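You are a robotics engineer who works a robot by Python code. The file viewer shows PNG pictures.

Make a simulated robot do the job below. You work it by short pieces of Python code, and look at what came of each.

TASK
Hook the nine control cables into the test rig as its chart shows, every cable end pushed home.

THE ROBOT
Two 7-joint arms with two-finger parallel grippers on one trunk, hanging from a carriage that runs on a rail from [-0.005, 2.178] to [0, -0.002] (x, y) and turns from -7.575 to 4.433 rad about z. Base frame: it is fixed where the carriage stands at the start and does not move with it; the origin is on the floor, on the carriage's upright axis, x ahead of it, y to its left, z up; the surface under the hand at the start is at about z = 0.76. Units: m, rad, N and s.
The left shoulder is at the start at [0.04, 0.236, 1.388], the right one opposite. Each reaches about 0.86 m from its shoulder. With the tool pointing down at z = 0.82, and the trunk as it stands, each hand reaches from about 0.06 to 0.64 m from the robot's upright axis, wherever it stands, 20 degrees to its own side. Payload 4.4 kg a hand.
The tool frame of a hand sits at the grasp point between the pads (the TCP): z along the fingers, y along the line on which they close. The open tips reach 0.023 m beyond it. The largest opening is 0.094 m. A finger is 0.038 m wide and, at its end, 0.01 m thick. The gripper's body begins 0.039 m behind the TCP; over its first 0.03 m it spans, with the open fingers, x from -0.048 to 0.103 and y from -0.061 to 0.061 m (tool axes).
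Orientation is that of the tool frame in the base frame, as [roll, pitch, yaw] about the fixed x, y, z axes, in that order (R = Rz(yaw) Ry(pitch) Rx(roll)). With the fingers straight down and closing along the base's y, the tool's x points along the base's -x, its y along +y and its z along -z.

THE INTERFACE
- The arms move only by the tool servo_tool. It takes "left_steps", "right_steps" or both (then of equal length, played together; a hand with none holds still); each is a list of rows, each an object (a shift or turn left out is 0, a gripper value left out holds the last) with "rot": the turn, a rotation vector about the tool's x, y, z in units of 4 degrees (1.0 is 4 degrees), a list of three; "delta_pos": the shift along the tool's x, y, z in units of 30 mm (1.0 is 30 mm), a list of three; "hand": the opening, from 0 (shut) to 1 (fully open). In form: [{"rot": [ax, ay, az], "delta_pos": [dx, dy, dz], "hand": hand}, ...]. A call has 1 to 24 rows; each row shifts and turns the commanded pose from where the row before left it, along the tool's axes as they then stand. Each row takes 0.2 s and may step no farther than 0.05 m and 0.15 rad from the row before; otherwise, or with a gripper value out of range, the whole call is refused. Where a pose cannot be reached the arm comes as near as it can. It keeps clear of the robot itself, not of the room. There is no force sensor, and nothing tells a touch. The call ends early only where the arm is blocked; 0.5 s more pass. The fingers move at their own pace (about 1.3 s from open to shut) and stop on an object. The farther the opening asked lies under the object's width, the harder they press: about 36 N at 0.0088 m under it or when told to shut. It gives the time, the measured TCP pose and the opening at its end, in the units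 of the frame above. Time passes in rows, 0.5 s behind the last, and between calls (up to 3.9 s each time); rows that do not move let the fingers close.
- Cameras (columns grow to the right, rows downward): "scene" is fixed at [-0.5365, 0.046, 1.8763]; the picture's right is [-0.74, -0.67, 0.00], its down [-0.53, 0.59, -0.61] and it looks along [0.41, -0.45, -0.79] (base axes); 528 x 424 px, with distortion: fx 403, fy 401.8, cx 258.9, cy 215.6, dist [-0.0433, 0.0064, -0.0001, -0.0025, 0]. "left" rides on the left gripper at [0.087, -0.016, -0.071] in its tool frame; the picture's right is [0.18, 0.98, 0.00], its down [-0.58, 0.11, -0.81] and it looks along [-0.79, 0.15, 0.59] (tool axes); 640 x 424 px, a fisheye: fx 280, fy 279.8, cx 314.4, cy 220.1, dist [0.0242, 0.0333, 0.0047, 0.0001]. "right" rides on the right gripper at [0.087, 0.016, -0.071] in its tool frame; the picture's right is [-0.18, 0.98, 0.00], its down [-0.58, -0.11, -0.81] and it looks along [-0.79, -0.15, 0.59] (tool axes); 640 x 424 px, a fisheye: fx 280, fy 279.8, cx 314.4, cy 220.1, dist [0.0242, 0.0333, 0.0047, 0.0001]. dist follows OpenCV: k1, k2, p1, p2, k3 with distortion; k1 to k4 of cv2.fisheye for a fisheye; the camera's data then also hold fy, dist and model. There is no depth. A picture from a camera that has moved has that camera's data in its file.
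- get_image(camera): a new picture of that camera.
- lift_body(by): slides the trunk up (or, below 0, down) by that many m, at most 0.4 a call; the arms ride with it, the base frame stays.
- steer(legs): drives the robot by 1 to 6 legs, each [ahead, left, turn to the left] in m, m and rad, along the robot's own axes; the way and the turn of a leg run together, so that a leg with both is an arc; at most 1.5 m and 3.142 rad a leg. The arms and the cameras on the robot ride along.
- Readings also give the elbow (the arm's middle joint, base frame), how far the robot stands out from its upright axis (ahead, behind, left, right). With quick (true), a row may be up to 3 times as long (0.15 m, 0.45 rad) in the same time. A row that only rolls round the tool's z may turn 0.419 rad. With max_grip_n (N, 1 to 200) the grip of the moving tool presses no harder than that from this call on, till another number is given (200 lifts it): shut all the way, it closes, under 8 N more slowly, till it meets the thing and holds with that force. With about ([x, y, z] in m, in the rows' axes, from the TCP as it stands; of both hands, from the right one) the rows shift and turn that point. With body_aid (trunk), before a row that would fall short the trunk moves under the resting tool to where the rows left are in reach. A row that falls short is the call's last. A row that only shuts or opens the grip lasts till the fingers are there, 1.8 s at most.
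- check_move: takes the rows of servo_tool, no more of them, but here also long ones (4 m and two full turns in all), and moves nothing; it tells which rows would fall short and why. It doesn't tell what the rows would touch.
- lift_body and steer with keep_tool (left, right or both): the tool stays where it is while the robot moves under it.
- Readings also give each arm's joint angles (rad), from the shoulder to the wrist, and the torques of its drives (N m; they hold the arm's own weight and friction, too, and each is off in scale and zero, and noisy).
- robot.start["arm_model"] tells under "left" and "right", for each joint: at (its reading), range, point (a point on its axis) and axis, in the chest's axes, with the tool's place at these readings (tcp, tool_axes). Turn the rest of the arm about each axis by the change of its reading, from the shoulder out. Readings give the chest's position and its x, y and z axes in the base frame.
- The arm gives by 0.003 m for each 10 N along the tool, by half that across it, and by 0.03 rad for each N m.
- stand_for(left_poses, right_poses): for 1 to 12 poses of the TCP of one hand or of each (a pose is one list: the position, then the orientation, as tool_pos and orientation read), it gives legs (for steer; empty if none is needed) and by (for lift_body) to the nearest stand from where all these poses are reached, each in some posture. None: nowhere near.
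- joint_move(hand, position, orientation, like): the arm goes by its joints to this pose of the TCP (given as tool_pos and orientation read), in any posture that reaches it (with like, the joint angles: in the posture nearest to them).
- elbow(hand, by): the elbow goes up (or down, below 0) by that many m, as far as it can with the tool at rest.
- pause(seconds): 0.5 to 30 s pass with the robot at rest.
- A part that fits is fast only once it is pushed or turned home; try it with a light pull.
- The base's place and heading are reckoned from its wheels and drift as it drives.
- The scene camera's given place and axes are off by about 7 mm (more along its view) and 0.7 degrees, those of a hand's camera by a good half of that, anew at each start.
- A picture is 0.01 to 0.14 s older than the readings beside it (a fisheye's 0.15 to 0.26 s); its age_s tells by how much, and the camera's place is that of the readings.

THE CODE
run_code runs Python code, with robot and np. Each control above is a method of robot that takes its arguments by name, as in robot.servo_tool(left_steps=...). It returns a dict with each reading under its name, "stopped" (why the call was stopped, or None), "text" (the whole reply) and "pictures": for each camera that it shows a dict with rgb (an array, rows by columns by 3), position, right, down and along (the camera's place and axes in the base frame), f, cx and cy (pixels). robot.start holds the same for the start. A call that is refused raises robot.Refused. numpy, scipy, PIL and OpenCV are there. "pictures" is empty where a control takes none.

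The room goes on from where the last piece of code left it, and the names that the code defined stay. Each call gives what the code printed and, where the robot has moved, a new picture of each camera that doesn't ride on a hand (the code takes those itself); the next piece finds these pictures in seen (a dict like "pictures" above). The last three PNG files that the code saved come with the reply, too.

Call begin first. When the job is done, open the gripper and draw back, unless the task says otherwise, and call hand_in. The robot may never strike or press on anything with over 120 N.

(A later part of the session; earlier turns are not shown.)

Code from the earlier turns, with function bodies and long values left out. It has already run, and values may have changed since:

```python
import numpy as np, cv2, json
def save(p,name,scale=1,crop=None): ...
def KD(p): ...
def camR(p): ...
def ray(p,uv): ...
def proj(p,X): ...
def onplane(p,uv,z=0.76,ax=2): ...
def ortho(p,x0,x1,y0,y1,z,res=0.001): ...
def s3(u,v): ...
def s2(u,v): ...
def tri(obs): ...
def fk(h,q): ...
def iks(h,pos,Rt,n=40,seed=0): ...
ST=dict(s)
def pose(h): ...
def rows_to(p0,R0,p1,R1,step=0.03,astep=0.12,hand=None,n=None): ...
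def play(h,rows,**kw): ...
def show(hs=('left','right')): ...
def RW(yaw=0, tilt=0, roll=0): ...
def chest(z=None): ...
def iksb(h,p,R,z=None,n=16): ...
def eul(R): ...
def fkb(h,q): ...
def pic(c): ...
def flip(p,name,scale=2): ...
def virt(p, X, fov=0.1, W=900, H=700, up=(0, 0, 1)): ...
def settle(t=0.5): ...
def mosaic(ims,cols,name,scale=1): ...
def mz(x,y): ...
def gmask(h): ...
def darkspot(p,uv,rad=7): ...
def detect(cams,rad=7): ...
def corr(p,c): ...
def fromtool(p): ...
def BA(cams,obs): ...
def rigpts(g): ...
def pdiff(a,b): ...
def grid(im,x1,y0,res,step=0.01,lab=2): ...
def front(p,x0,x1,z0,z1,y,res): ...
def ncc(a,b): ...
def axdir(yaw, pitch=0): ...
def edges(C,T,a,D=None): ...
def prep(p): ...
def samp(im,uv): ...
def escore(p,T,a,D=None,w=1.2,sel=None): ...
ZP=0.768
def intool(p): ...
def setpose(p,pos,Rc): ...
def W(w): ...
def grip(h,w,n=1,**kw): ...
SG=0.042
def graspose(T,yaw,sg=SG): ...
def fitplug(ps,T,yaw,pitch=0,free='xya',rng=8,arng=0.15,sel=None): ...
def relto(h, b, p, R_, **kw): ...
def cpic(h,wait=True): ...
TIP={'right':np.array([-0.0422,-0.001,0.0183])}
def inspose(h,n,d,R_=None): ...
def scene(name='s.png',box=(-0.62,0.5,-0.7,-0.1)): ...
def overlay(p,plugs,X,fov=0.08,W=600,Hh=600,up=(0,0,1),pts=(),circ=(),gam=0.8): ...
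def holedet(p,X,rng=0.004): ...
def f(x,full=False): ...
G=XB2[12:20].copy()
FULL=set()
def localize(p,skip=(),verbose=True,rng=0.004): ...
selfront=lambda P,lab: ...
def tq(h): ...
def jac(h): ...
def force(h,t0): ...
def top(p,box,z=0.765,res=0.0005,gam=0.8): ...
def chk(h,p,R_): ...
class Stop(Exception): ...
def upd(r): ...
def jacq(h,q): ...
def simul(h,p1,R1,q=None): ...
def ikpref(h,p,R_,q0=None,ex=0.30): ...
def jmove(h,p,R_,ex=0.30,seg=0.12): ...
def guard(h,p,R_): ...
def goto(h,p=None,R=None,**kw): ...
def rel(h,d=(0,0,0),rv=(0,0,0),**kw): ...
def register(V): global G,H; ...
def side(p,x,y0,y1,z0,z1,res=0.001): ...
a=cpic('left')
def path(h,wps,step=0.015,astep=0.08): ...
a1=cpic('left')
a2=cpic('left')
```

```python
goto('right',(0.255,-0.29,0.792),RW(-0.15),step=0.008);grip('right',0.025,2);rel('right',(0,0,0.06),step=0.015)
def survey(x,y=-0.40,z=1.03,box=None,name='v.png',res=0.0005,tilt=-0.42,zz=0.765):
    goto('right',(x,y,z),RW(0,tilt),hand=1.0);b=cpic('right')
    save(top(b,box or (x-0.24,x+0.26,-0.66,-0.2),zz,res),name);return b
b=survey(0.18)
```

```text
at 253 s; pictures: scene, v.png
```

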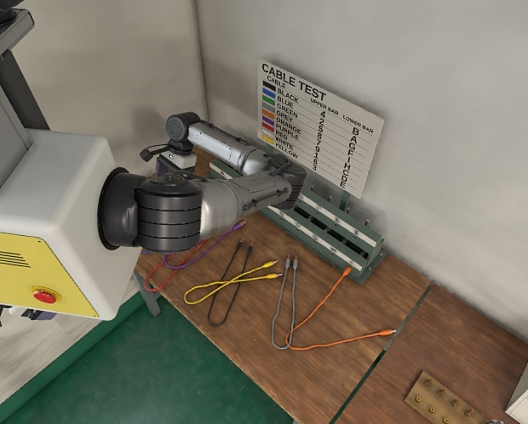

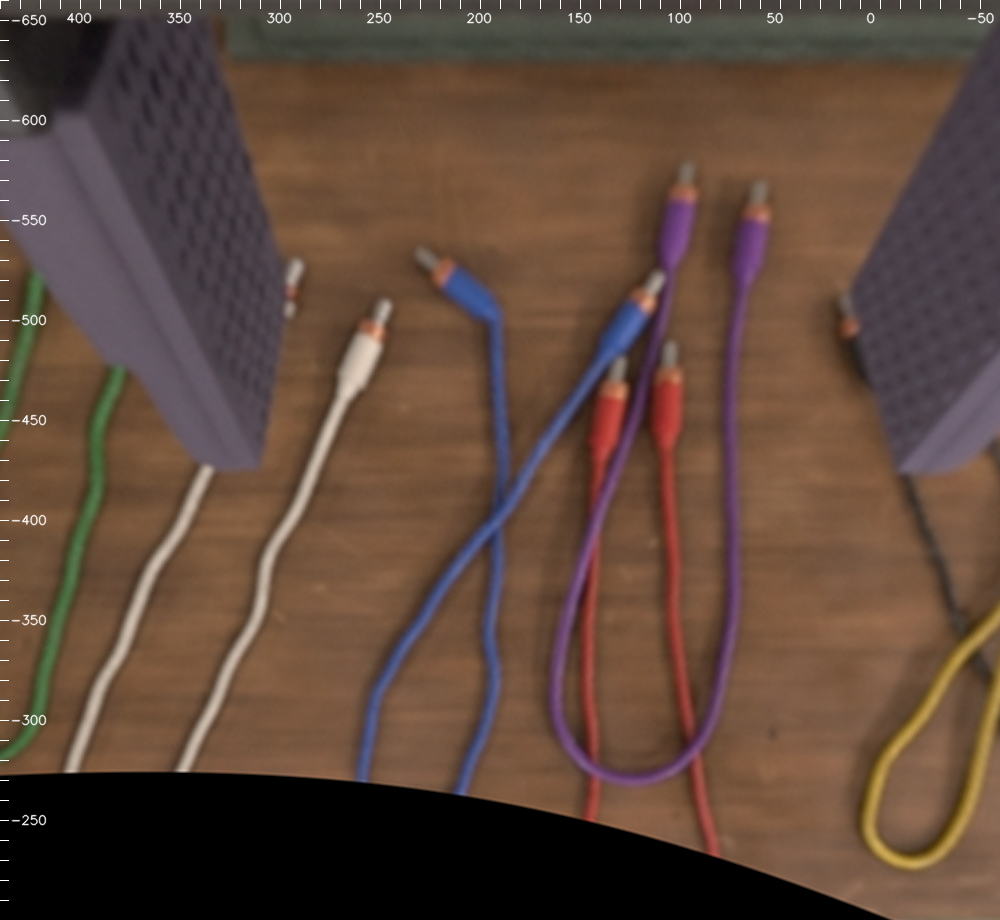

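```python
V=[]
for p,R_ in [((0.17,-0.52,0.93),RW(0,0.25)),((0.0,-0.52,0.92),RW(0,0.3)),((-0.17,-0.52,0.92),RW(0,0.3)),((0.08,-0.55,0.85),RW(0,0.0))]:
    goto('right',p,R_);b=cpic('right');V.append(b);localize(b,rng=0.008)
G[:4]=register(V);H=rigpts(G)
def hover(T,yaw,w=0.04,dz=0.045,rng=10,arng=0.15,h='right',back=0.0):
    T=np.array([T[0],T[1],T[2] if len(T)>2 else ZP]);p,R_=graspose(T,yaw);p=p-axdir(yaw)*back
    p0=pose(h)[0]
    if np.linalg.norm((p-p0)[:2])>0.02: goto(h,[p[0],p[1],max(p0[2],p[2]+dz)],R_,hand=W(w))
    goto(h,p+[0,0,dz],R_,hand=W(w),step=0.02);b=cpic(h)
    T,yaw,_,sc=fitplug(b,T,yaw,rng=rng,arng=arng);print('plug',T,round(yaw,3),'score',round(sc,2))
    return b,T,yaw
def shot(b,T,yaw,name='v.png',fov=0.13,pitch=0):
    c=T-0.035*axdir(yaw);im=top(b,(c[0]-0.075,c[0]+0.075,c[1]-0.075,c[1]+0.075),T[2],0.00025)[:600,:600]
    mosaic([overlay(b,[(T,axdir(yaw,pitch))],c,fov),im],2,name)
b,T,yaw=hover((0.057,-0.568),-0.15);shot(b,T,yaw)
```

```text
right holes ABC234 res 0.12 shift mm [-0.  -0.4 -0.3]
right holes BDEFG2456 res 0.12 shift mm [-0.1 -0.5  0.7]
right holes DEFGH78 res 0.64 shift mm [-0.7 -0.2 -0.3]
right holes ACDF17 res 0.07 shift mm [ 0.2  0.  -0.1]
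28 old [-0.0408 -0.637   0.8057  0.0018] new [-0.0407 -0.6367  0.8058  0.002 ] 5.3487603258219
plug [ 0.0624 -0.5659  0.768 ] -0.17 score 4.0
at 264 s; pictures: scene, v.png
```

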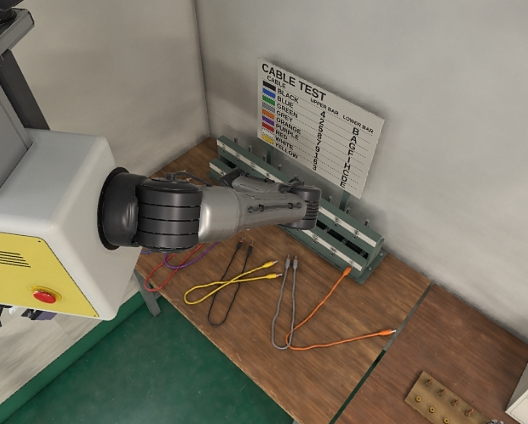

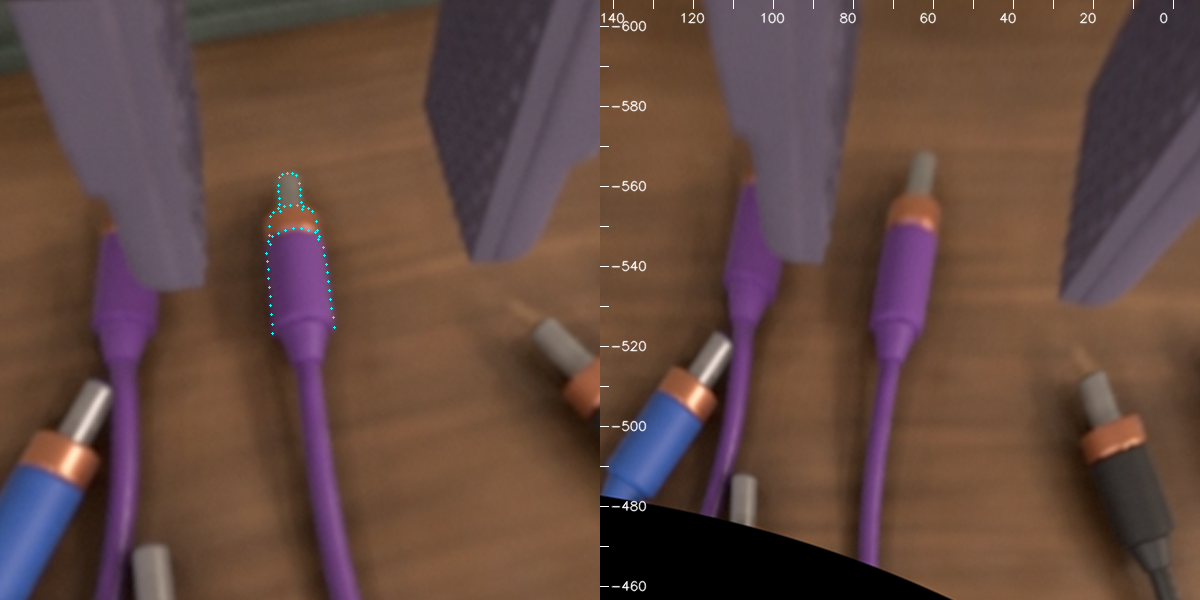

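```python
def grab(b,T,yaw,w=0.026,h='right',sg=SG,refit=True):
    global HELD
    p,R_=graspose(T,yaw,sg);relto(h,b,p+[0,0,0.025],R_,hand=W(w));settle();rel(h,(0,0,-0.016),step=0.006);b=cpic(h);t0=tq(h)
    if refit:
        T2,yaw2,_,sc=fitplug(b,T,yaw,rng=2,arng=0);print('mid',T2,round(yaw2,3),round(sc,2))
        if np.linalg.norm(T2-T)>0.005 or abs(yaw2-yaw)>0.12: raise Stop('plug moved or misfit')
        T,yaw=T2,yaw2
    p,R_=graspose(T,yaw,sg);relto(h,b,p,R_,step=0.003);b=cpic(h);F=force(h,t0)
    T3,yaw3,_,sc=fitplug(b,T,yaw,rng=0);tt=b['tR'].T@(T3-b['tp']);print('in tool',tt,'yaw err',round(yaw3-yaw,3),'z',b['tp'][2].round(4),'F',F.round(1))
    grip(h,0,2);b2=cpic(h);wd=ST[h+'_grip_width'];print('width',wd)
    TIP[h]=np.array([tt[0],-0.0005,tt[2]+0.0005])
    mosaic([overlay(intool(b),[(tt,b['tR'].T@axdir(yaw3))],(-0.02,0,0.018),0.06,450,450,(0,0,-1)),overlay(intool(b2),[(TIP[h],np.array([-1.,0,0]))],(-0.02,0,0.018),0.06,450,450,(0,0,-1))],2,'g.png')
    if not 0.0095<wd<0.0135: raise Stop('odd grip width')
grab(b,T,yaw)
rel('right',(0,0.0,0.04),step=0.01)
path('right',[((0.07,-0.42,0.98),RW(0)),((0.09,-0.36,1.08),RW(0))],step=0.02)
a1=cpic('left');b1=cpic('right')
upd(robot.lift_body(by=0.1));path('right',[((0.10,-0.42,1.23),RW(0))],step=0.02);a2=cpic('left');b2=cpic('right');show()
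mosaic([overlay(q,[],(0.1,-0.45,0.88),0.5,640,424) for q in (a1,a2)]+[b1,b2],2,'v.png')
```

```text
mid [ 0.0622 -0.5666  0.768 ] -0.169 3.35
in tool [-0.0407 -0.0006  0.0176] yaw err -0.003 z 0.7858 F [-0.7  0.1  1.1]
width 0.0115
left [0.2605 0.0617 0.929 ] [3.138 0.599 1.272] w 0.0942 q [-0.934  0.175  0.124  2.025  0.881 -0.833 -1.314] elb [0.1157 0.3678 1.2364]
right [ 0.0982 -0.4194  1.2323] [-3.139  0.     1.573] w 0.0114 q [ 1.152  0.75  -1.347  2.18   1.281 -1.686  1.974] elb [-0.2116 -0.5193  1.3656]
t 281.3 base [0.0009, 0.0026, -0.975] chest [-0.0004, 0.0021, 1.4787] out [0.453, 0.308, 0.385, 0.54]
at 281 s; pictures: scene, g.png, v.png
```

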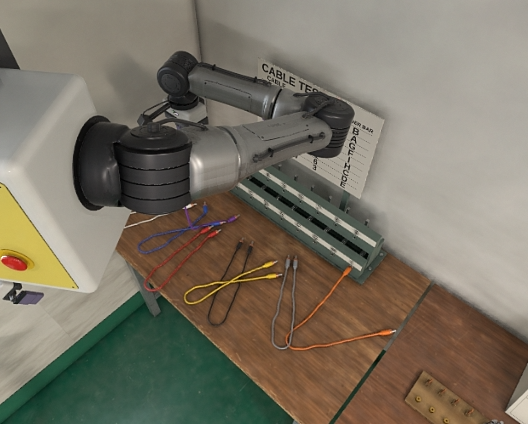

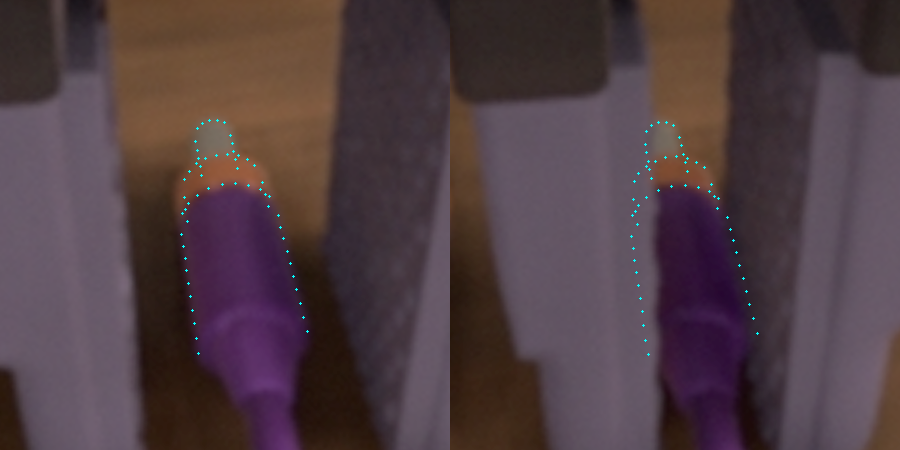

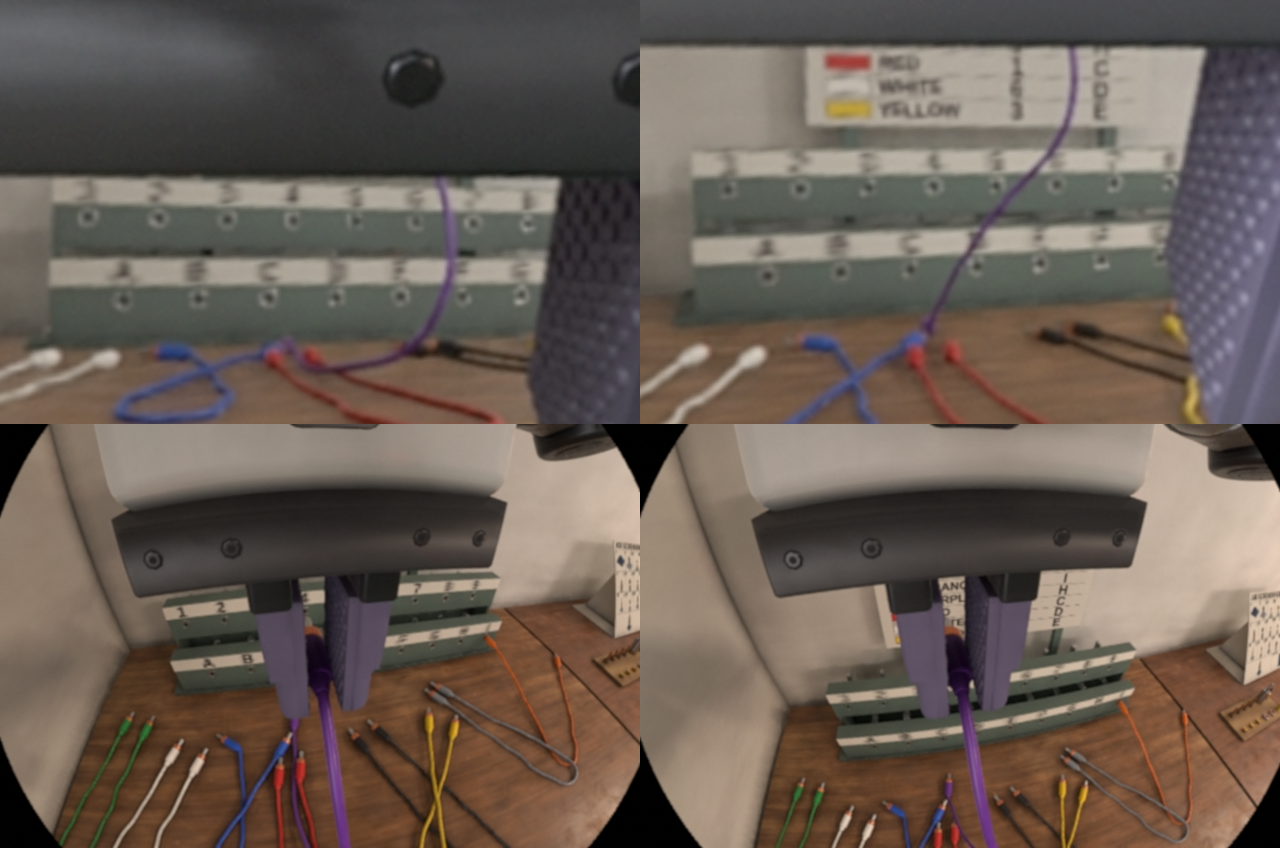

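```python
path('right',[((0.10,-0.50,1.27),RW(0))],step=0.015);upd(robot.lift_body(by=0.145));path('right',[((0.08,-0.53,1.44),RW(0))],step=0.015);settle(2)
a=cpic('left');b=cpic('right');show()
mosaic([overlay(a,[],(0.08,-0.47,0.92),0.5,640,424),b],2,'v.png')
```

```text
left [0.2616 0.0628 1.0727] [3.138 0.599 1.272] w 0.0942 q [-0.935  0.175  0.126  2.032  0.88  -0.836 -1.309] elb [0.1163 0.3695 1.377 ]
right [ 0.0792 -0.5309  1.4406] [3.141 0.001 1.574] w 0.0114 q [ 1.285  0.859 -1.255  1.953  1.433 -1.728  1.646] elb [-0.2449 -0.5243  1.5588]
t 290.4 base [0.0009, 0.0026, -0.975] chest [-0.001, 0.0018, 1.6234] out [0.538, 0.308, 0.385, 0.575]
at 291 s; pictures: scene, v.png
```

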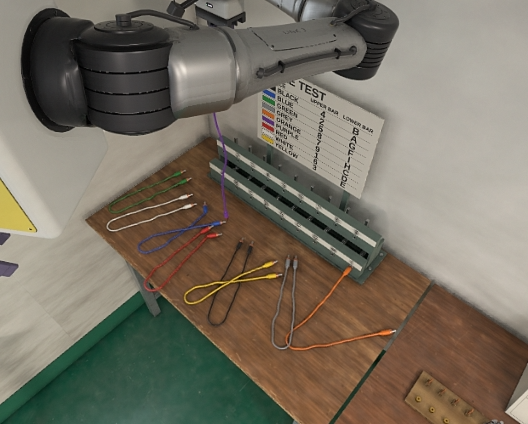

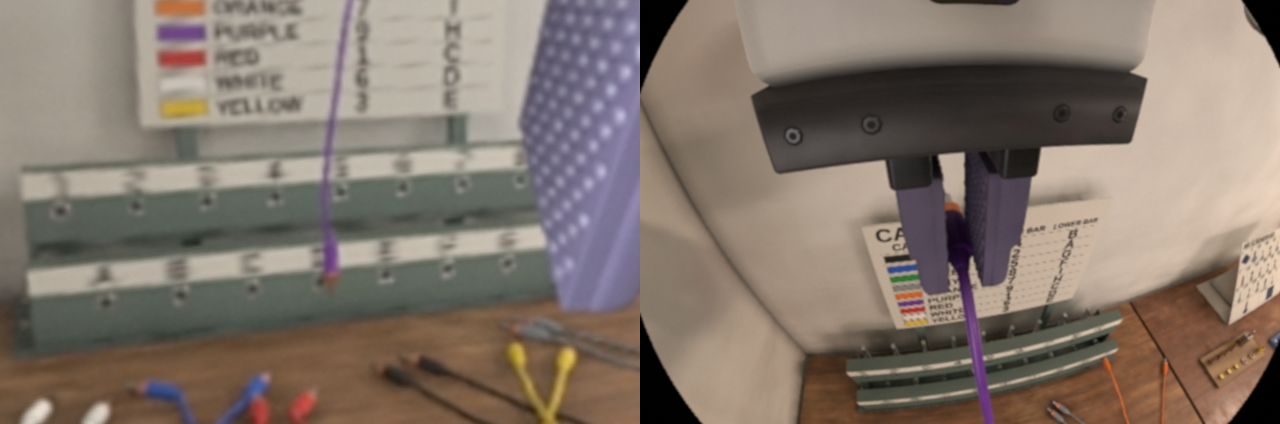

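```python
upd(robot.steer(legs=[[0,0,-0.45]]));show(['right'])
goto('right',(-0.40,-0.60,1.42),RW(0),step=0.015,astep=0.05);settle(3);show(['right'])
a=cpic('left');sc_=pic('scene')
mosaic([overlay(a,[],(-0.4,-0.54,0.85),0.5,640,424),overlay(sc_,[],(-0.4,-0.54,0.85),0.5,640,424)],2,'v.png')
```

```text
right [-0.1606 -0.5122  1.4407] [3.141 0.    1.125] w 0.0114 q [ 1.285  0.859 -1.255  1.953  1.433 -1.728  1.646] elb [-0.4498 -0.3669  1.5576]
t 296.7 base [0.0036, 0.007, -1.427] chest [-0.001, 0.0018, 1.6234] out [0.538, 0.308, 0.385, 0.575]
right [-0.4007 -0.6     1.4221] [3.141 0.    1.569] w 0.0114 q [ 1.234  1.129 -1.211  1.487  1.426 -1.611  0.478] elb [-0.5236 -0.2951  1.5766]
t 304.1 base [0.0037, 0.007, -1.427] chest [0.001, 0.0016, 1.6264] out [0.587, 0.307, 0.385, 0.631]
at 305 s; pictures: scene, v.png
```

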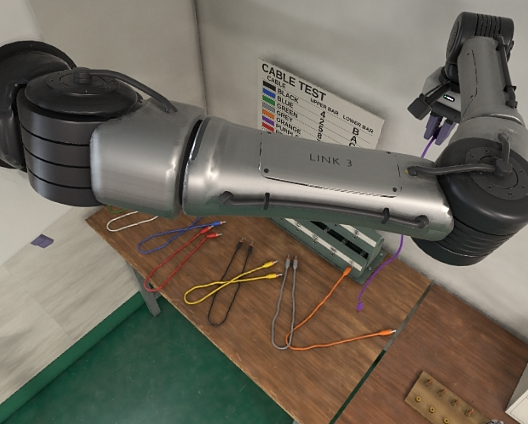

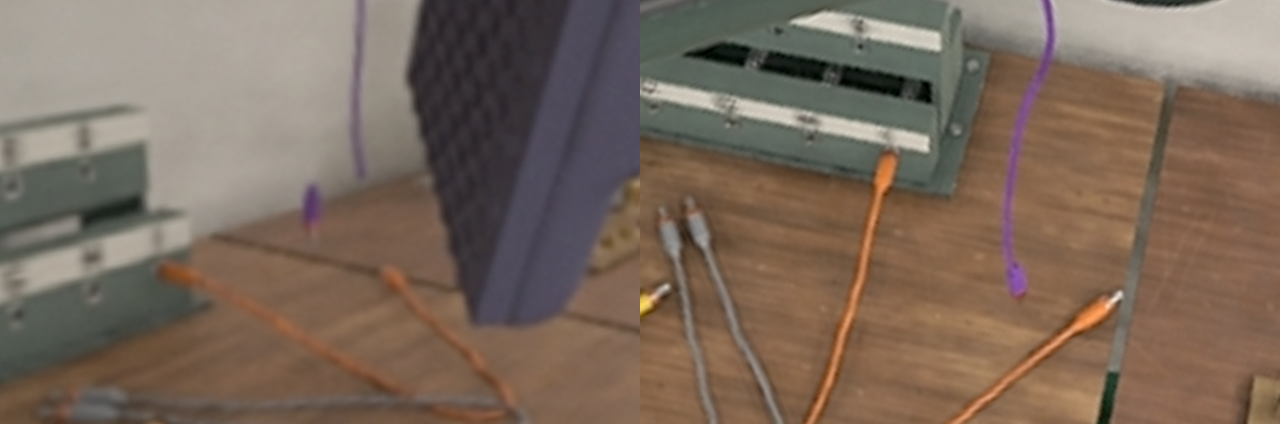

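```python
settle(12)
a=cpic('left');sc_=pic('scene');settle(0.5);a2=cpic('left',False)
va=virt(a,(-0.4,-0.54,0.85),0.3,500,424);vs=virt(sc_,(-0.4,-0.54,0.85),0.3,500,424)
mosaic([va['rgb'],vs['rgb'],virt(a2,(-0.4,-0.54,0.85),0.3,500,424)['rgb']],3,'v.png')
```

```text
at 323 s; pictures: scene, v.png
```

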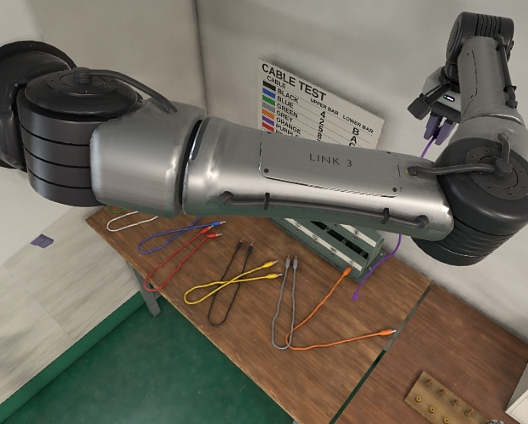

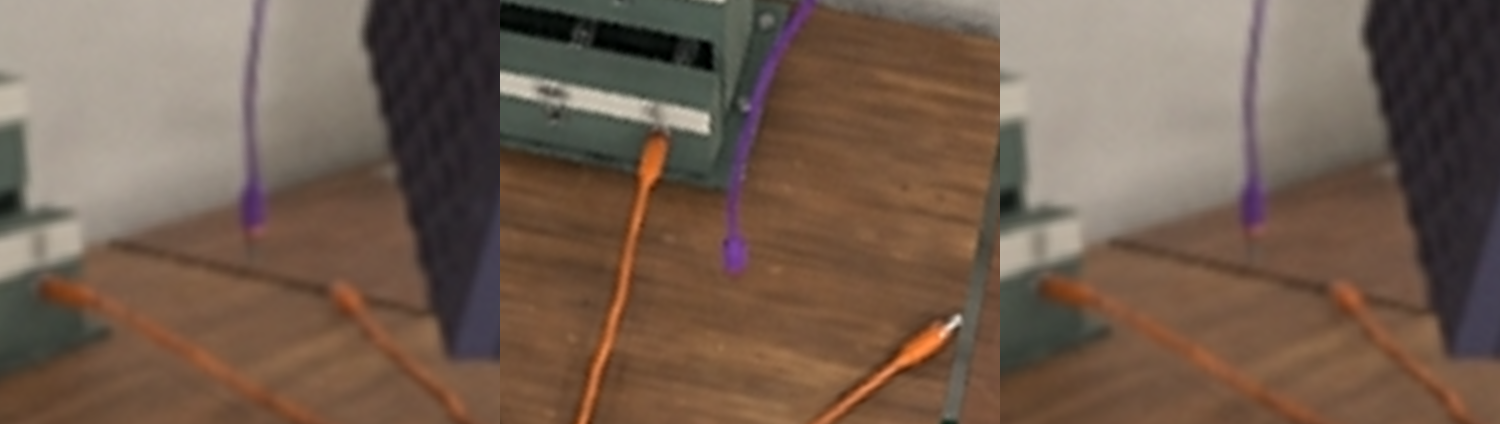

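```python
X,e=tri([(va,(252,252)),(vs,(235,278))]);print(X,e)
dz=X[2]-0.762;z0=1.422-dz
upd(robot.lift_body(by=-(dz-0.01)))
path('right',[((-0.405,-0.585,z0-0.003),RW(0)),((-0.405,-0.48,z0-0.045),RW(0)),((-0.40,-0.42,z0-0.11),RW(0))],step=0.012)
upd(robot.lift_body(by=-0.12,keep_tool='right'))
path('right',[((-0.385,-0.35,z0-0.22),RW(0)),((-0.33,-0.34,z0-0.29),RW(0))],step=0.012)
upd(robot.lift_body(by=-0.06));show(['right'])
path('right',[((-0.26,-0.42,0.93),RW(0)),(inspose('right','H',0.03)[0]+[0,0,0.01],RW(0))],step=0.012)
a=cpic('left');b=cpic('right');show(['right'])
mosaic([overlay(a,[],(-0.3,-0.45,0.8),0.5,640,424),b],2,'v.png')
```

```text
[-0.3924 -0.5194  0.8245] [array([17.3,  9.5]), array([ -4.9, -18.7])]
right [-0.3299 -0.3432  1.0096] [-3.141  0.002  1.569] w 0.0114 q [ 0.846  1.403 -1.562  2.246  0.993 -1.119  1.126] elb [-0.5768 -0.1949  1.3281]
t 336.8 base [0.0037, 0.007, -1.427] chest [0.0005, 0.002, 1.3902] out [0.346, 0.308, 0.385, 0.669]
right [-0.2495 -0.5651  0.8336] [-3.141  0.002  1.569] w 0.0114 q [ 0.852  0.653 -1.499  1.087  1.201 -0.988  0.672] elb [-0.3907 -0.3394  1.1831]
t 344.0 base [0.0037, 0.007, -1.427] chest [0.0005, 0.0021, 1.3904] out [0.581, 0.308, 0.385, 0.506]
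at 344 s; pictures: scene, v.png
```

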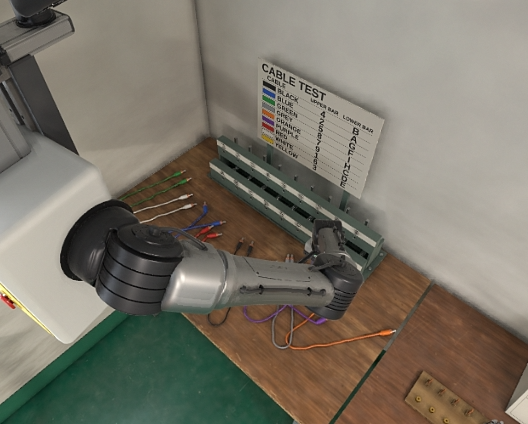

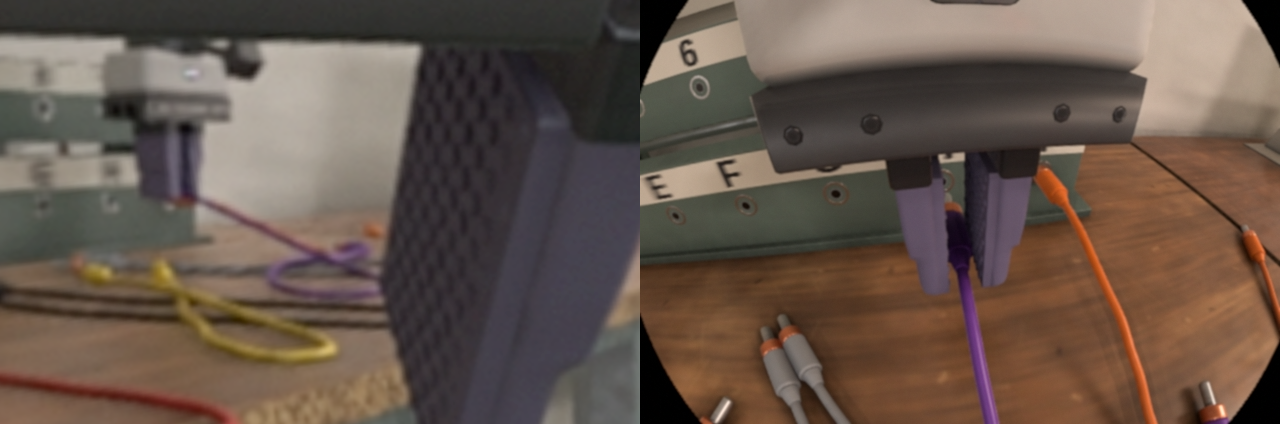

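```python
def tiperr(b,n,h='right'): return b['tp']+b['tR']@TIP[h]-H[n]
def fittip(b,h='right'):
    # check of the plug in the hand: shift of its tip along tool z (x kept)
    q=intool(b);a=np.array([-1.,0,0]);sel=lambda P,lab:(lab>=3)&(np.abs(P[:,1]+0.001)<0.0035)
    ds=np.arange(-0.004,0.0041,0.0002);s_=[escore(q,TIP[h]+[0,0,d],a,sel=sel) for d in ds];return ds[int(np.argmax(s_))],max(s_)
def align(n,h='right',d=0.004):
    b=localize(cpic(h),skip=n,rng=0.007);print('slip z',np.round(fittip(b,h),4))
    p,R_=inspose(h,n,0.012);relto(h,b,p,R_,step=0.008)
    b=localize(cpic(h),skip=n,verbose=False,rng=0.007);p,R_=inspose(h,n,d);relto(h,b,p,R_,step=0.003)
    for i in range(3):
        b=localize(cpic(h),skip=n,verbose=(i==0),rng=0.007);e=tiperr(b,n,h);print('err mm',(e*1000).round(1))
        if np.hypot(e[0],e[2])<0.0008: break
        rel(h,(-e[0],0,-e[2]))
    return b
def push(n,b,h='right',over=0.007):
    t0=tq(h);y=tiperr(b,n,h)[1];ims=[overlay(b,[(b['tp']+b['tR']@TIP[h],-b['tR'][:,0])],H[n],0.045,400,400,circ=[H[n]])]
    def look():
        b=localize(cpic(h),skip=n,verbose=False,rng=0.007);e=tiperr(b,n,h);F=force(h,t0);print('  tip',(e*1000).round(1),'F',F.round(1));return b,e,F
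    rel(h,(0,-(y+0.0065),0),step=0.0015);b,e,F=look();ims.append(overlay(b,[],H[n],0.045,400,400))
    if e[1]>-0.0035 or -F[1]>12:
        rel(h,(0,0.012,0),step=0.003);mosaic(ims,2,'i.png');raise Stop('pin did not enter')
    rel(h,(0,-(0.008+over),0),step=0.0015);b,e,F=look();tot=over
    while e[1]>-0.0136 and -F[1]<30 and tot<over+0.004:
        rel(h,(0,-0.002,0),step=0.001);tot+=0.002;b,e,F=look()
    ims.append(overlay(b,[],H[n],0.045,400,400));print('slip',np.round(fittip(b,h),4))
    rel(h,(0,tot-0.001,0),step=0.002);b,e,F=look()
    if e[1]>-0.0130: mosaic(ims,3,'i.png');raise Stop('not home')
    return ims
def homefit(b,n):
    sel=lambda P,lab:(lab==2)|(lab==5)
    ds=np.arange(0.004,0.020,0.0002);s_=[escore(b,H[n]-[0,d,0],axdir(0),sel=lambda P,lab:lab==5) for d in ds];return round(ds[int(np.argmax(s_))]*1000,1),round(max(s_),2)
def release(n,ims,h='right',w=0.026):
    grip(h,w,2);settle();rel(h,(0,0.002,0.035),step=0.008);FULL.add(n);b=localize(cpic(h),verbose=False,rng=0.007)
    print(n,'depth by picture',homefit(b,n));ims.append(overlay(b,[(H[n]-[0,0.0145,0],axdir(0))],H[n]+[0,0.012,0],0.06,400,400));mosaic(ims,4,'i.png')
    rel(h,(0,0.04,0.06),step=0.02)
b=align('H');ims=push('H',b);release('H',ims)
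b=survey(-0.27)
```

```text
right holes EFG6 res 0.12 shift mm [-0.6  0.2 -0.5]
slip z [-0.0002  3.354 ]
right holes FG res 0.01 shift mm [-0.3  0.4 -0.8]
err mm [-1.3  3.4 -0.6]
err mm [0.  2.  0.4]
  tip [-0.5 -3.7 -0.2] F [ 2.3 -3.2  0.8]
  tip [ -0.5 -14.   -0.6] F [  1.9 -13.2  -4.4]
slip [0.0002 2.6012]
  tip [ -0.6 -13.9  -0.4] F [ 3.9 -1.4 -0.7]
H depth by picture (np.float64(13.2), np.float64(4.61))
at 362 s; pictures: scene, i.png, v.png
```

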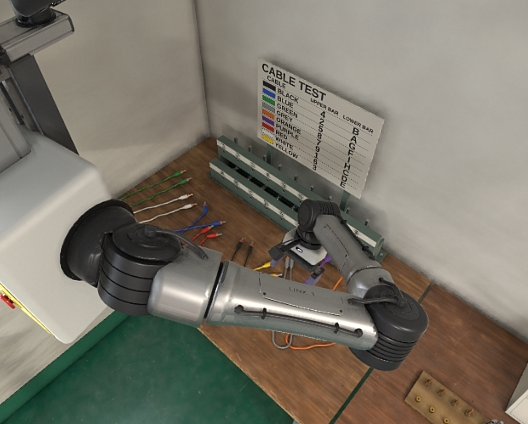

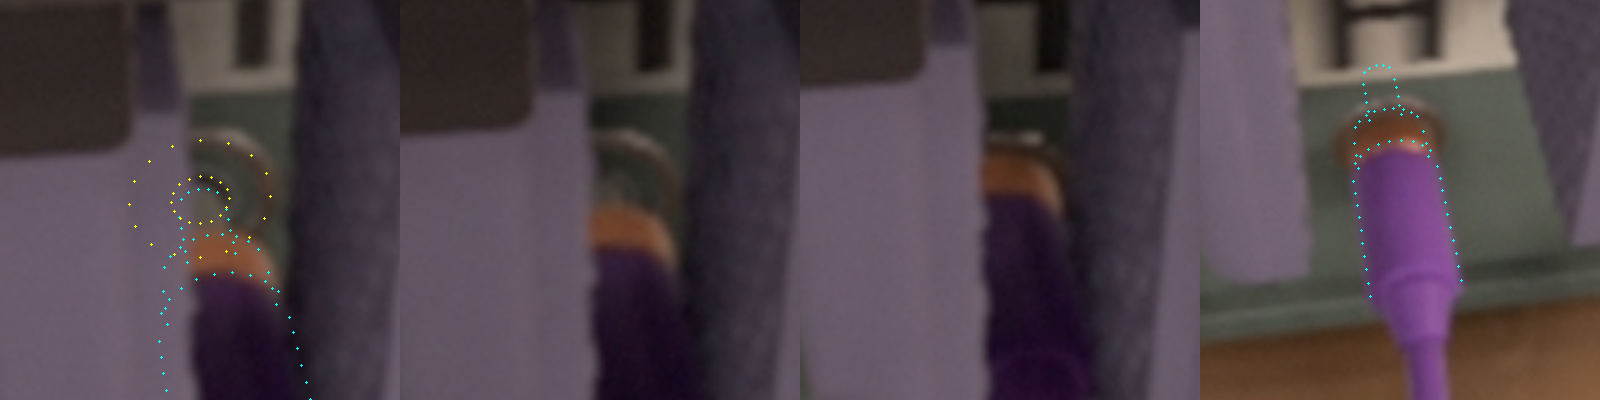

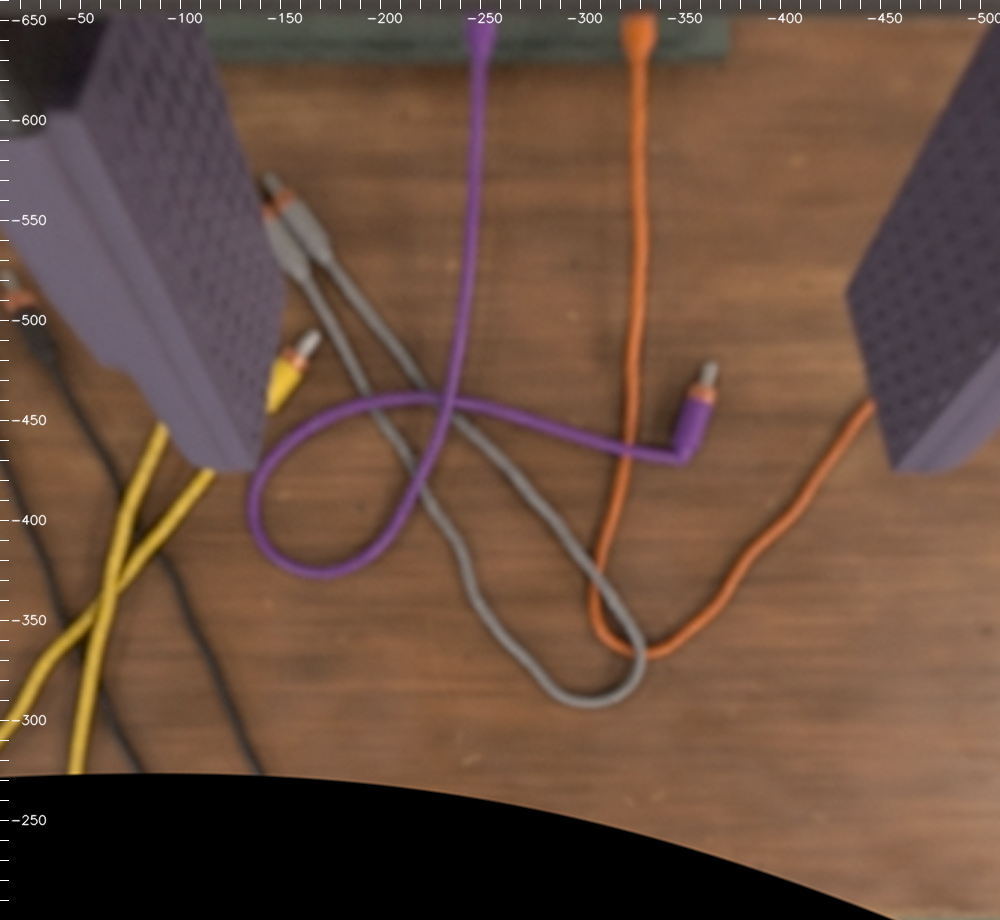

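```python
def inspect(n,h='right'):
    goto(h,H[n]+[0,0.055,0.075],RW(0,-0.0),hand=W(0.06));b=localize(cpic(h),verbose=False,rng=0.007);print(n,homefit(b,n))
    return overlay(b,[(H[n]-[0,0.0145,0],axdir(0))],H[n]+[0,0.008,0],0.04,400,400,circ=[H[n]],gam=0.7)
goto('right',(-0.25,-0.53,0.93),RW(0));ims=[inspect('H'),inspect('I')]
goto('right',(-0.20,-0.57,0.86),RW(-1.2,0.0),hand=1.0);b=localize(cpic('right'),rng=0.007)
ims+=[overlay(b,[(H[n]-[0,0.0145,0],axdir(0))],H[n]+[0,0.008,0],0.05,400,400,gam=0.7) for n in 'HI']
mosaic(ims,4,'v.png')
```

```text
H (np.float64(13.2), np.float64(4.55))
I (np.float64(14.0), np.float64(3.74))
no holes
at 370 s; pictures: scene, v.png
```

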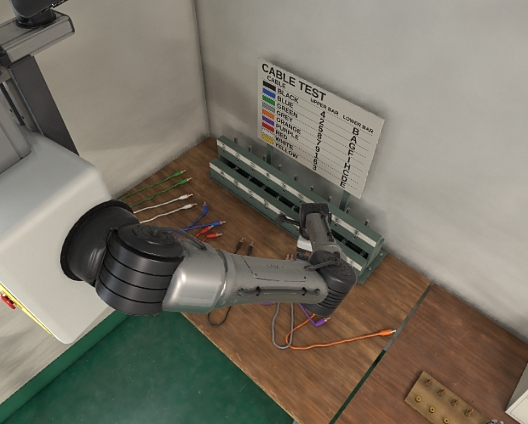

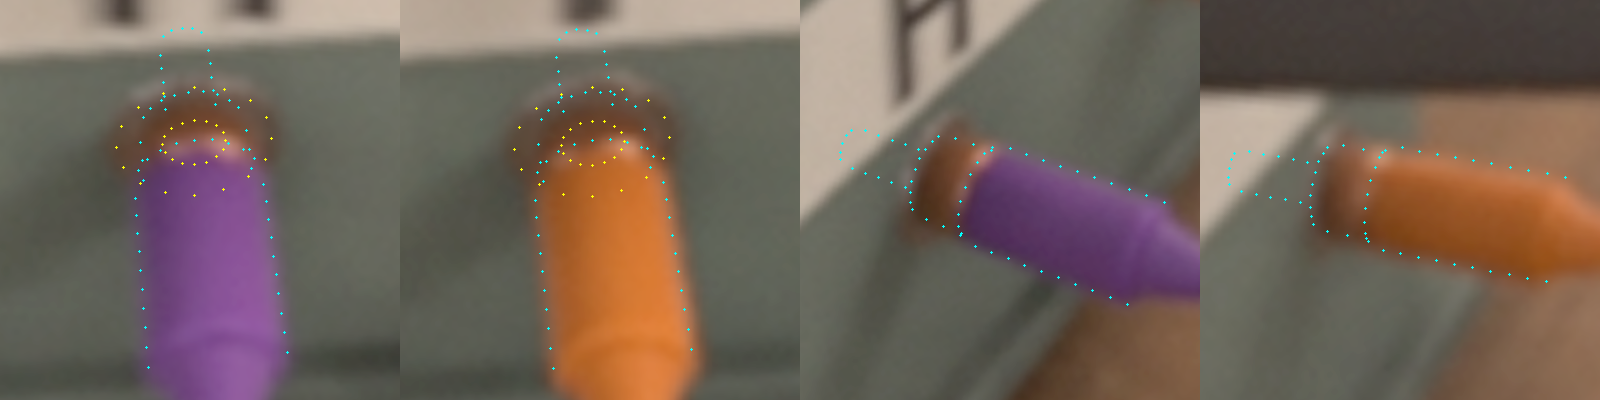

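```python
def seat(n,t0,h='right',fmax=24):
    tot=0;last=None
    while True:
        b=localize(cpic(h),skip=n,verbose=False,rng=0.007);e=tiperr(b,n,h);F=force(h,t0);print('  +%.0f tip'%(tot*1000),(e*1000).round(1),'F',F.round(1))
        if -F[1]>fmax-4 or tot>0.013: break
        d=0.003 if -F[1]<13 else 0.002
        rel(h,(0,-d,0),step=0.001);tot+=d
    return tot,b,e,F
def reseat(n,h='right'):
    TIP[h]=np.array([-0.0425,-0.0005,0.0175]);p,R_=inspose(h,n,-0.0135)
    goto(h,p+[0,0.0,0.05],R_,hand=W(0.028));b=localize(cpic(h),verbose=False,rng=0.007);relto(h,b,p+[0,0,0.02],R_);b=localize(cpic(h),verbose=False,rng=0.007);relto(h,b,p,R_,step=0.005)
    settle();t0=tq(h);grip(h,0,2);print(ST[h+'_grip_width']);return t0
goto('right',(-0.22,-0.56,0.90),RW(0));t0=reseat('H');tot,b,e,F=seat('H',t0)
rel('right',(0,tot+0.0015,0),step=0.002);b=localize(cpic('right'),verbose=False);print('pull',tiperr(b,'H')*1000,force('right',t0))
rel('right',(0,-0.006,0),step=0.002);rel('right',(0,0.004,0),step=0.002)
release('H',[]);save(inspect('H'),'v.png')
```

```text
0.0117
  +0 tip [ -0.5 -11.7  -0.2] F [ 3.3 -0.3 -0.5]
  +3 tip [ -0.6 -11.8  -0.3] F [  2.1 -10.3  -4.9]
  +6 tip [ -0.6 -12.2  -1. ] F [  1.5 -15.7  -8.8]
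  +8 tip [ -0.7 -12.   -1.7] F [  2.7 -21.1 -11.7]
pull [ -0.5449 -12.3778  -1.8577] [ 3.2937 -0.0566  0.0464]
H depth by picture (np.float64(12.0), np.float64(4.69))
H (np.float64(12.0), np.float64(4.61))
at 392 s; pictures: scene, i.png, v.png
```

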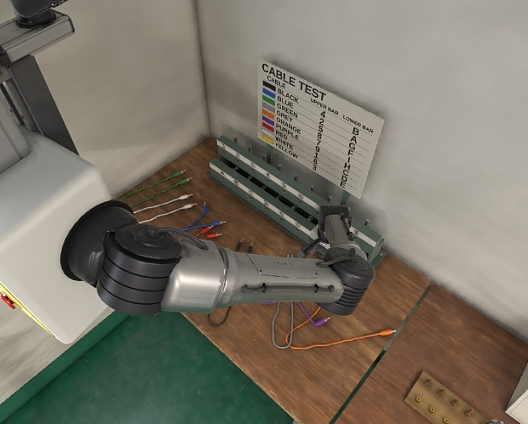

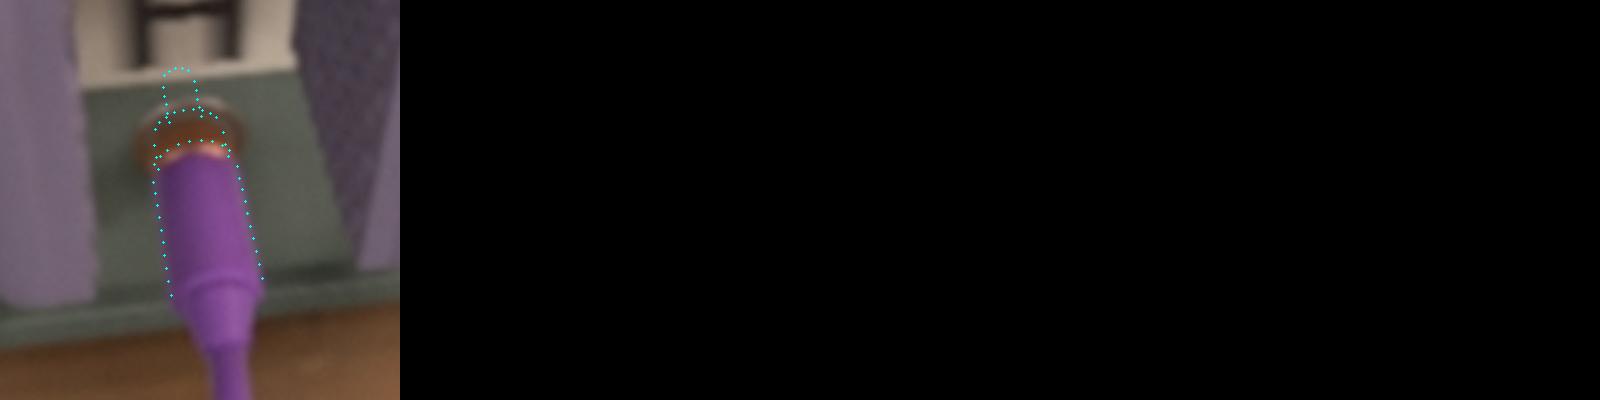

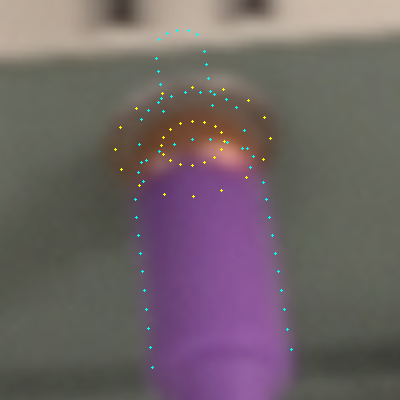

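```python
b1=localize(cpic('right'),rng=0.007)
goto('right',(-0.17,-0.52,0.90),RW(-0.6,0.2),hand=1.0)
goto('right',(-0.19,-0.565,0.822),RW(-1.25,0.3),hand=1.0);b2=localize(cpic('right'),rng=0.007);print(b2['position'])
for n in 'HI':
    T,y_,p_,sc=fitplug([b1,b2],H[n]-[0,0.014,0],0,0,free='xyzap',rng=0,sel=lambda P,lab:(lab==2)|(lab==5));print(n,(T-H[n])*1000,y_,p_,sc)
mosaic([overlay(b2,[(H[n]-[0,0.0145,0],axdir(0))],H[n]+[0,0.015,0],0.06,600,450,gam=0.7) for n in 'HI'],2,'v.png')
```

```text
right holes EF6 res 0.02 shift mm [-0.5 -0.1  0.2]
no holes
[-0.0918 -0.5472  0.8619]
H [ -0.373  -13.4878  -0.1552] -0.013838082095149069 0.018470329008364234 4.568101195576272
I [  1.1784 -15.4416   0.3947] 0.0005002711510323919 0.001542716825503328 2.6827104518006344
at 396 s; pictures: scene, v.png
```

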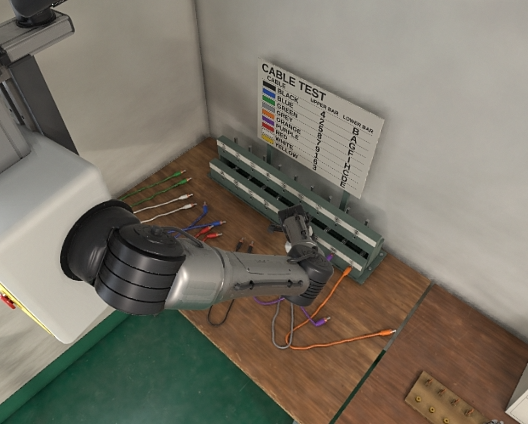

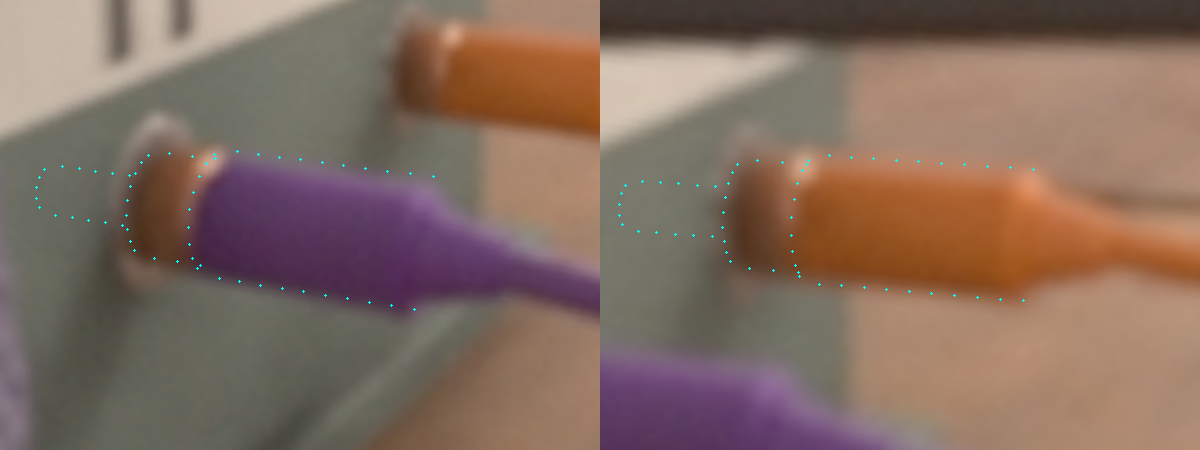

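```python
goto('right',(-0.19,-0.54,0.98),RW(-1.25,0.0));goto('right',(-0.30,-0.625,0.985),RW(-1.57,-0.5));b=localize(cpic('right'));print(b['position']);show(['right'])
mosaic([top(b,(-0.36,-0.14,-0.73,-0.58),0.806,0.0002)],1,'v.png')
```

```text
right holes 89 res 0.03 shift mm [-0.2  0.5  0.2]
[-0.2573 -0.6391  1.0841]
right [-0.296  -0.6258  0.9834] [-3.134 -0.503 -0.003] w 0.094 q [ 0.813  0.81  -0.974  1.084  1.639 -1.229  1.74 ] elb [-0.4456 -0.3193  1.21  ]
t 400.0 base [0.0037, 0.007, -1.427] chest [-0.0007, 0.0015, 1.39] out [0.641, 0.308, 0.385, 0.567]
at 400 s; pictures: scene, v.png
```

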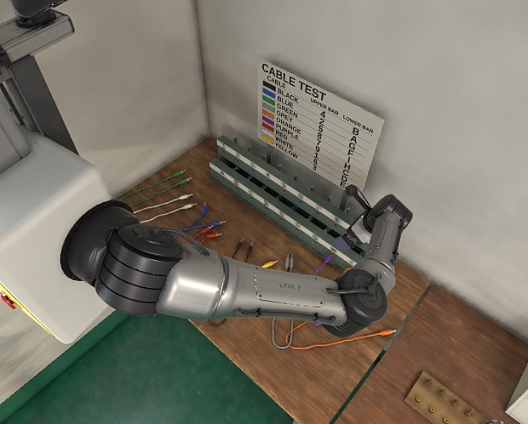

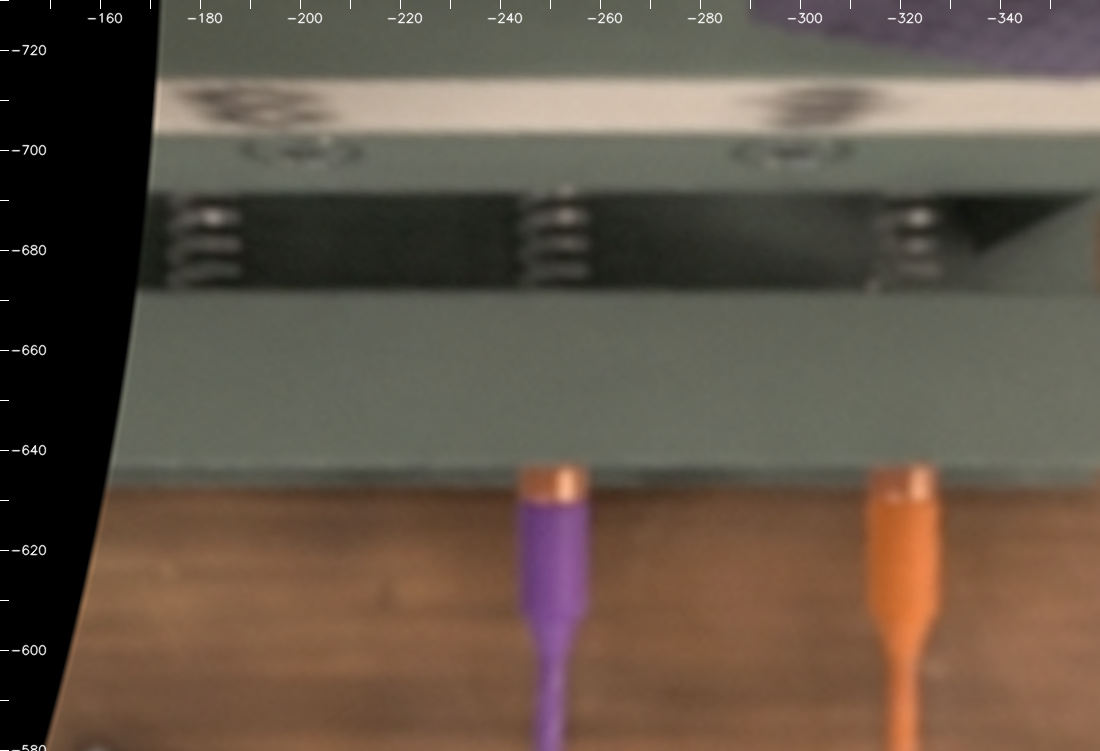

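```python
goto('right',(-0.33,-0.50,0.98),RW(-0.6,0))
b,T,yaw=hover((-0.367,-0.478),-0.3,back=0.02);shot(b,T,yaw)
```

```text
plug [-0.3661 -0.4783  0.768 ] -0.333 score 4.14
at 406 s; pictures: scene, v.png
```

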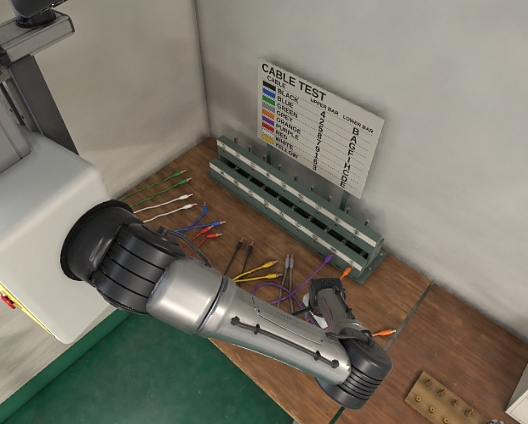

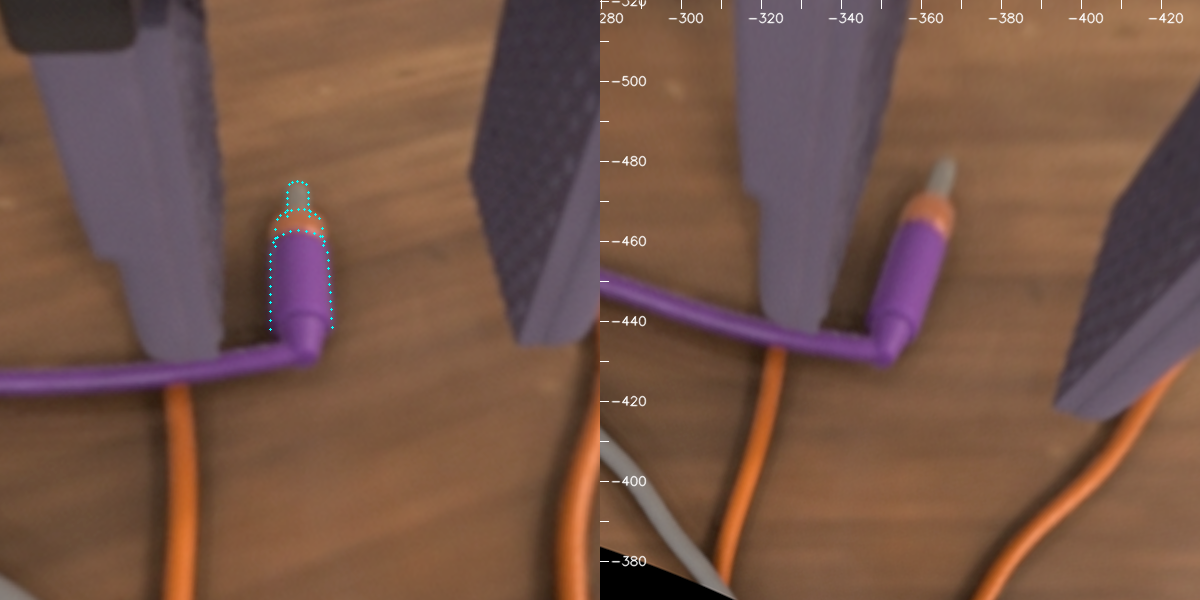

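```python
grab(b,T,yaw,sg=0.026)
def setdown(T,yaw,h='right',w=0.026,lift=0.008):
    R_=RW(yaw);p=np.array([T[0],T[1],ZP])-R_@TIP[h]
    path(h,[(p+[0,0,lift],R_)],step=0.01);b=cpic(h);relto(h,b,p+[0,0,0.001],R_,step=0.004);grip(h,w,2);settle();rel(h,(0,0,0.045),step=0.015)
rel('right',(0,0,0.008));T=np.array([-0.37,-0.47,ZP])+0.05*axdir(-1.2);setdown(T,-1.2)
b,T,yaw=hover(T,-1.2,back=0.01);shot(b,T,yaw)
```

```text
mid [-0.3643 -0.4778  0.768 ] -0.321 3.5
in tool [-0.0257  0.0001  0.0181] yaw err -0.002 z 0.7861 F [-0.4  0.4  1.2]
width 0.0119
plug [-0.4175 -0.4868  0.768 ] -1.257 score 4.27
at 422 s; pictures: scene, g.png, v.png
```

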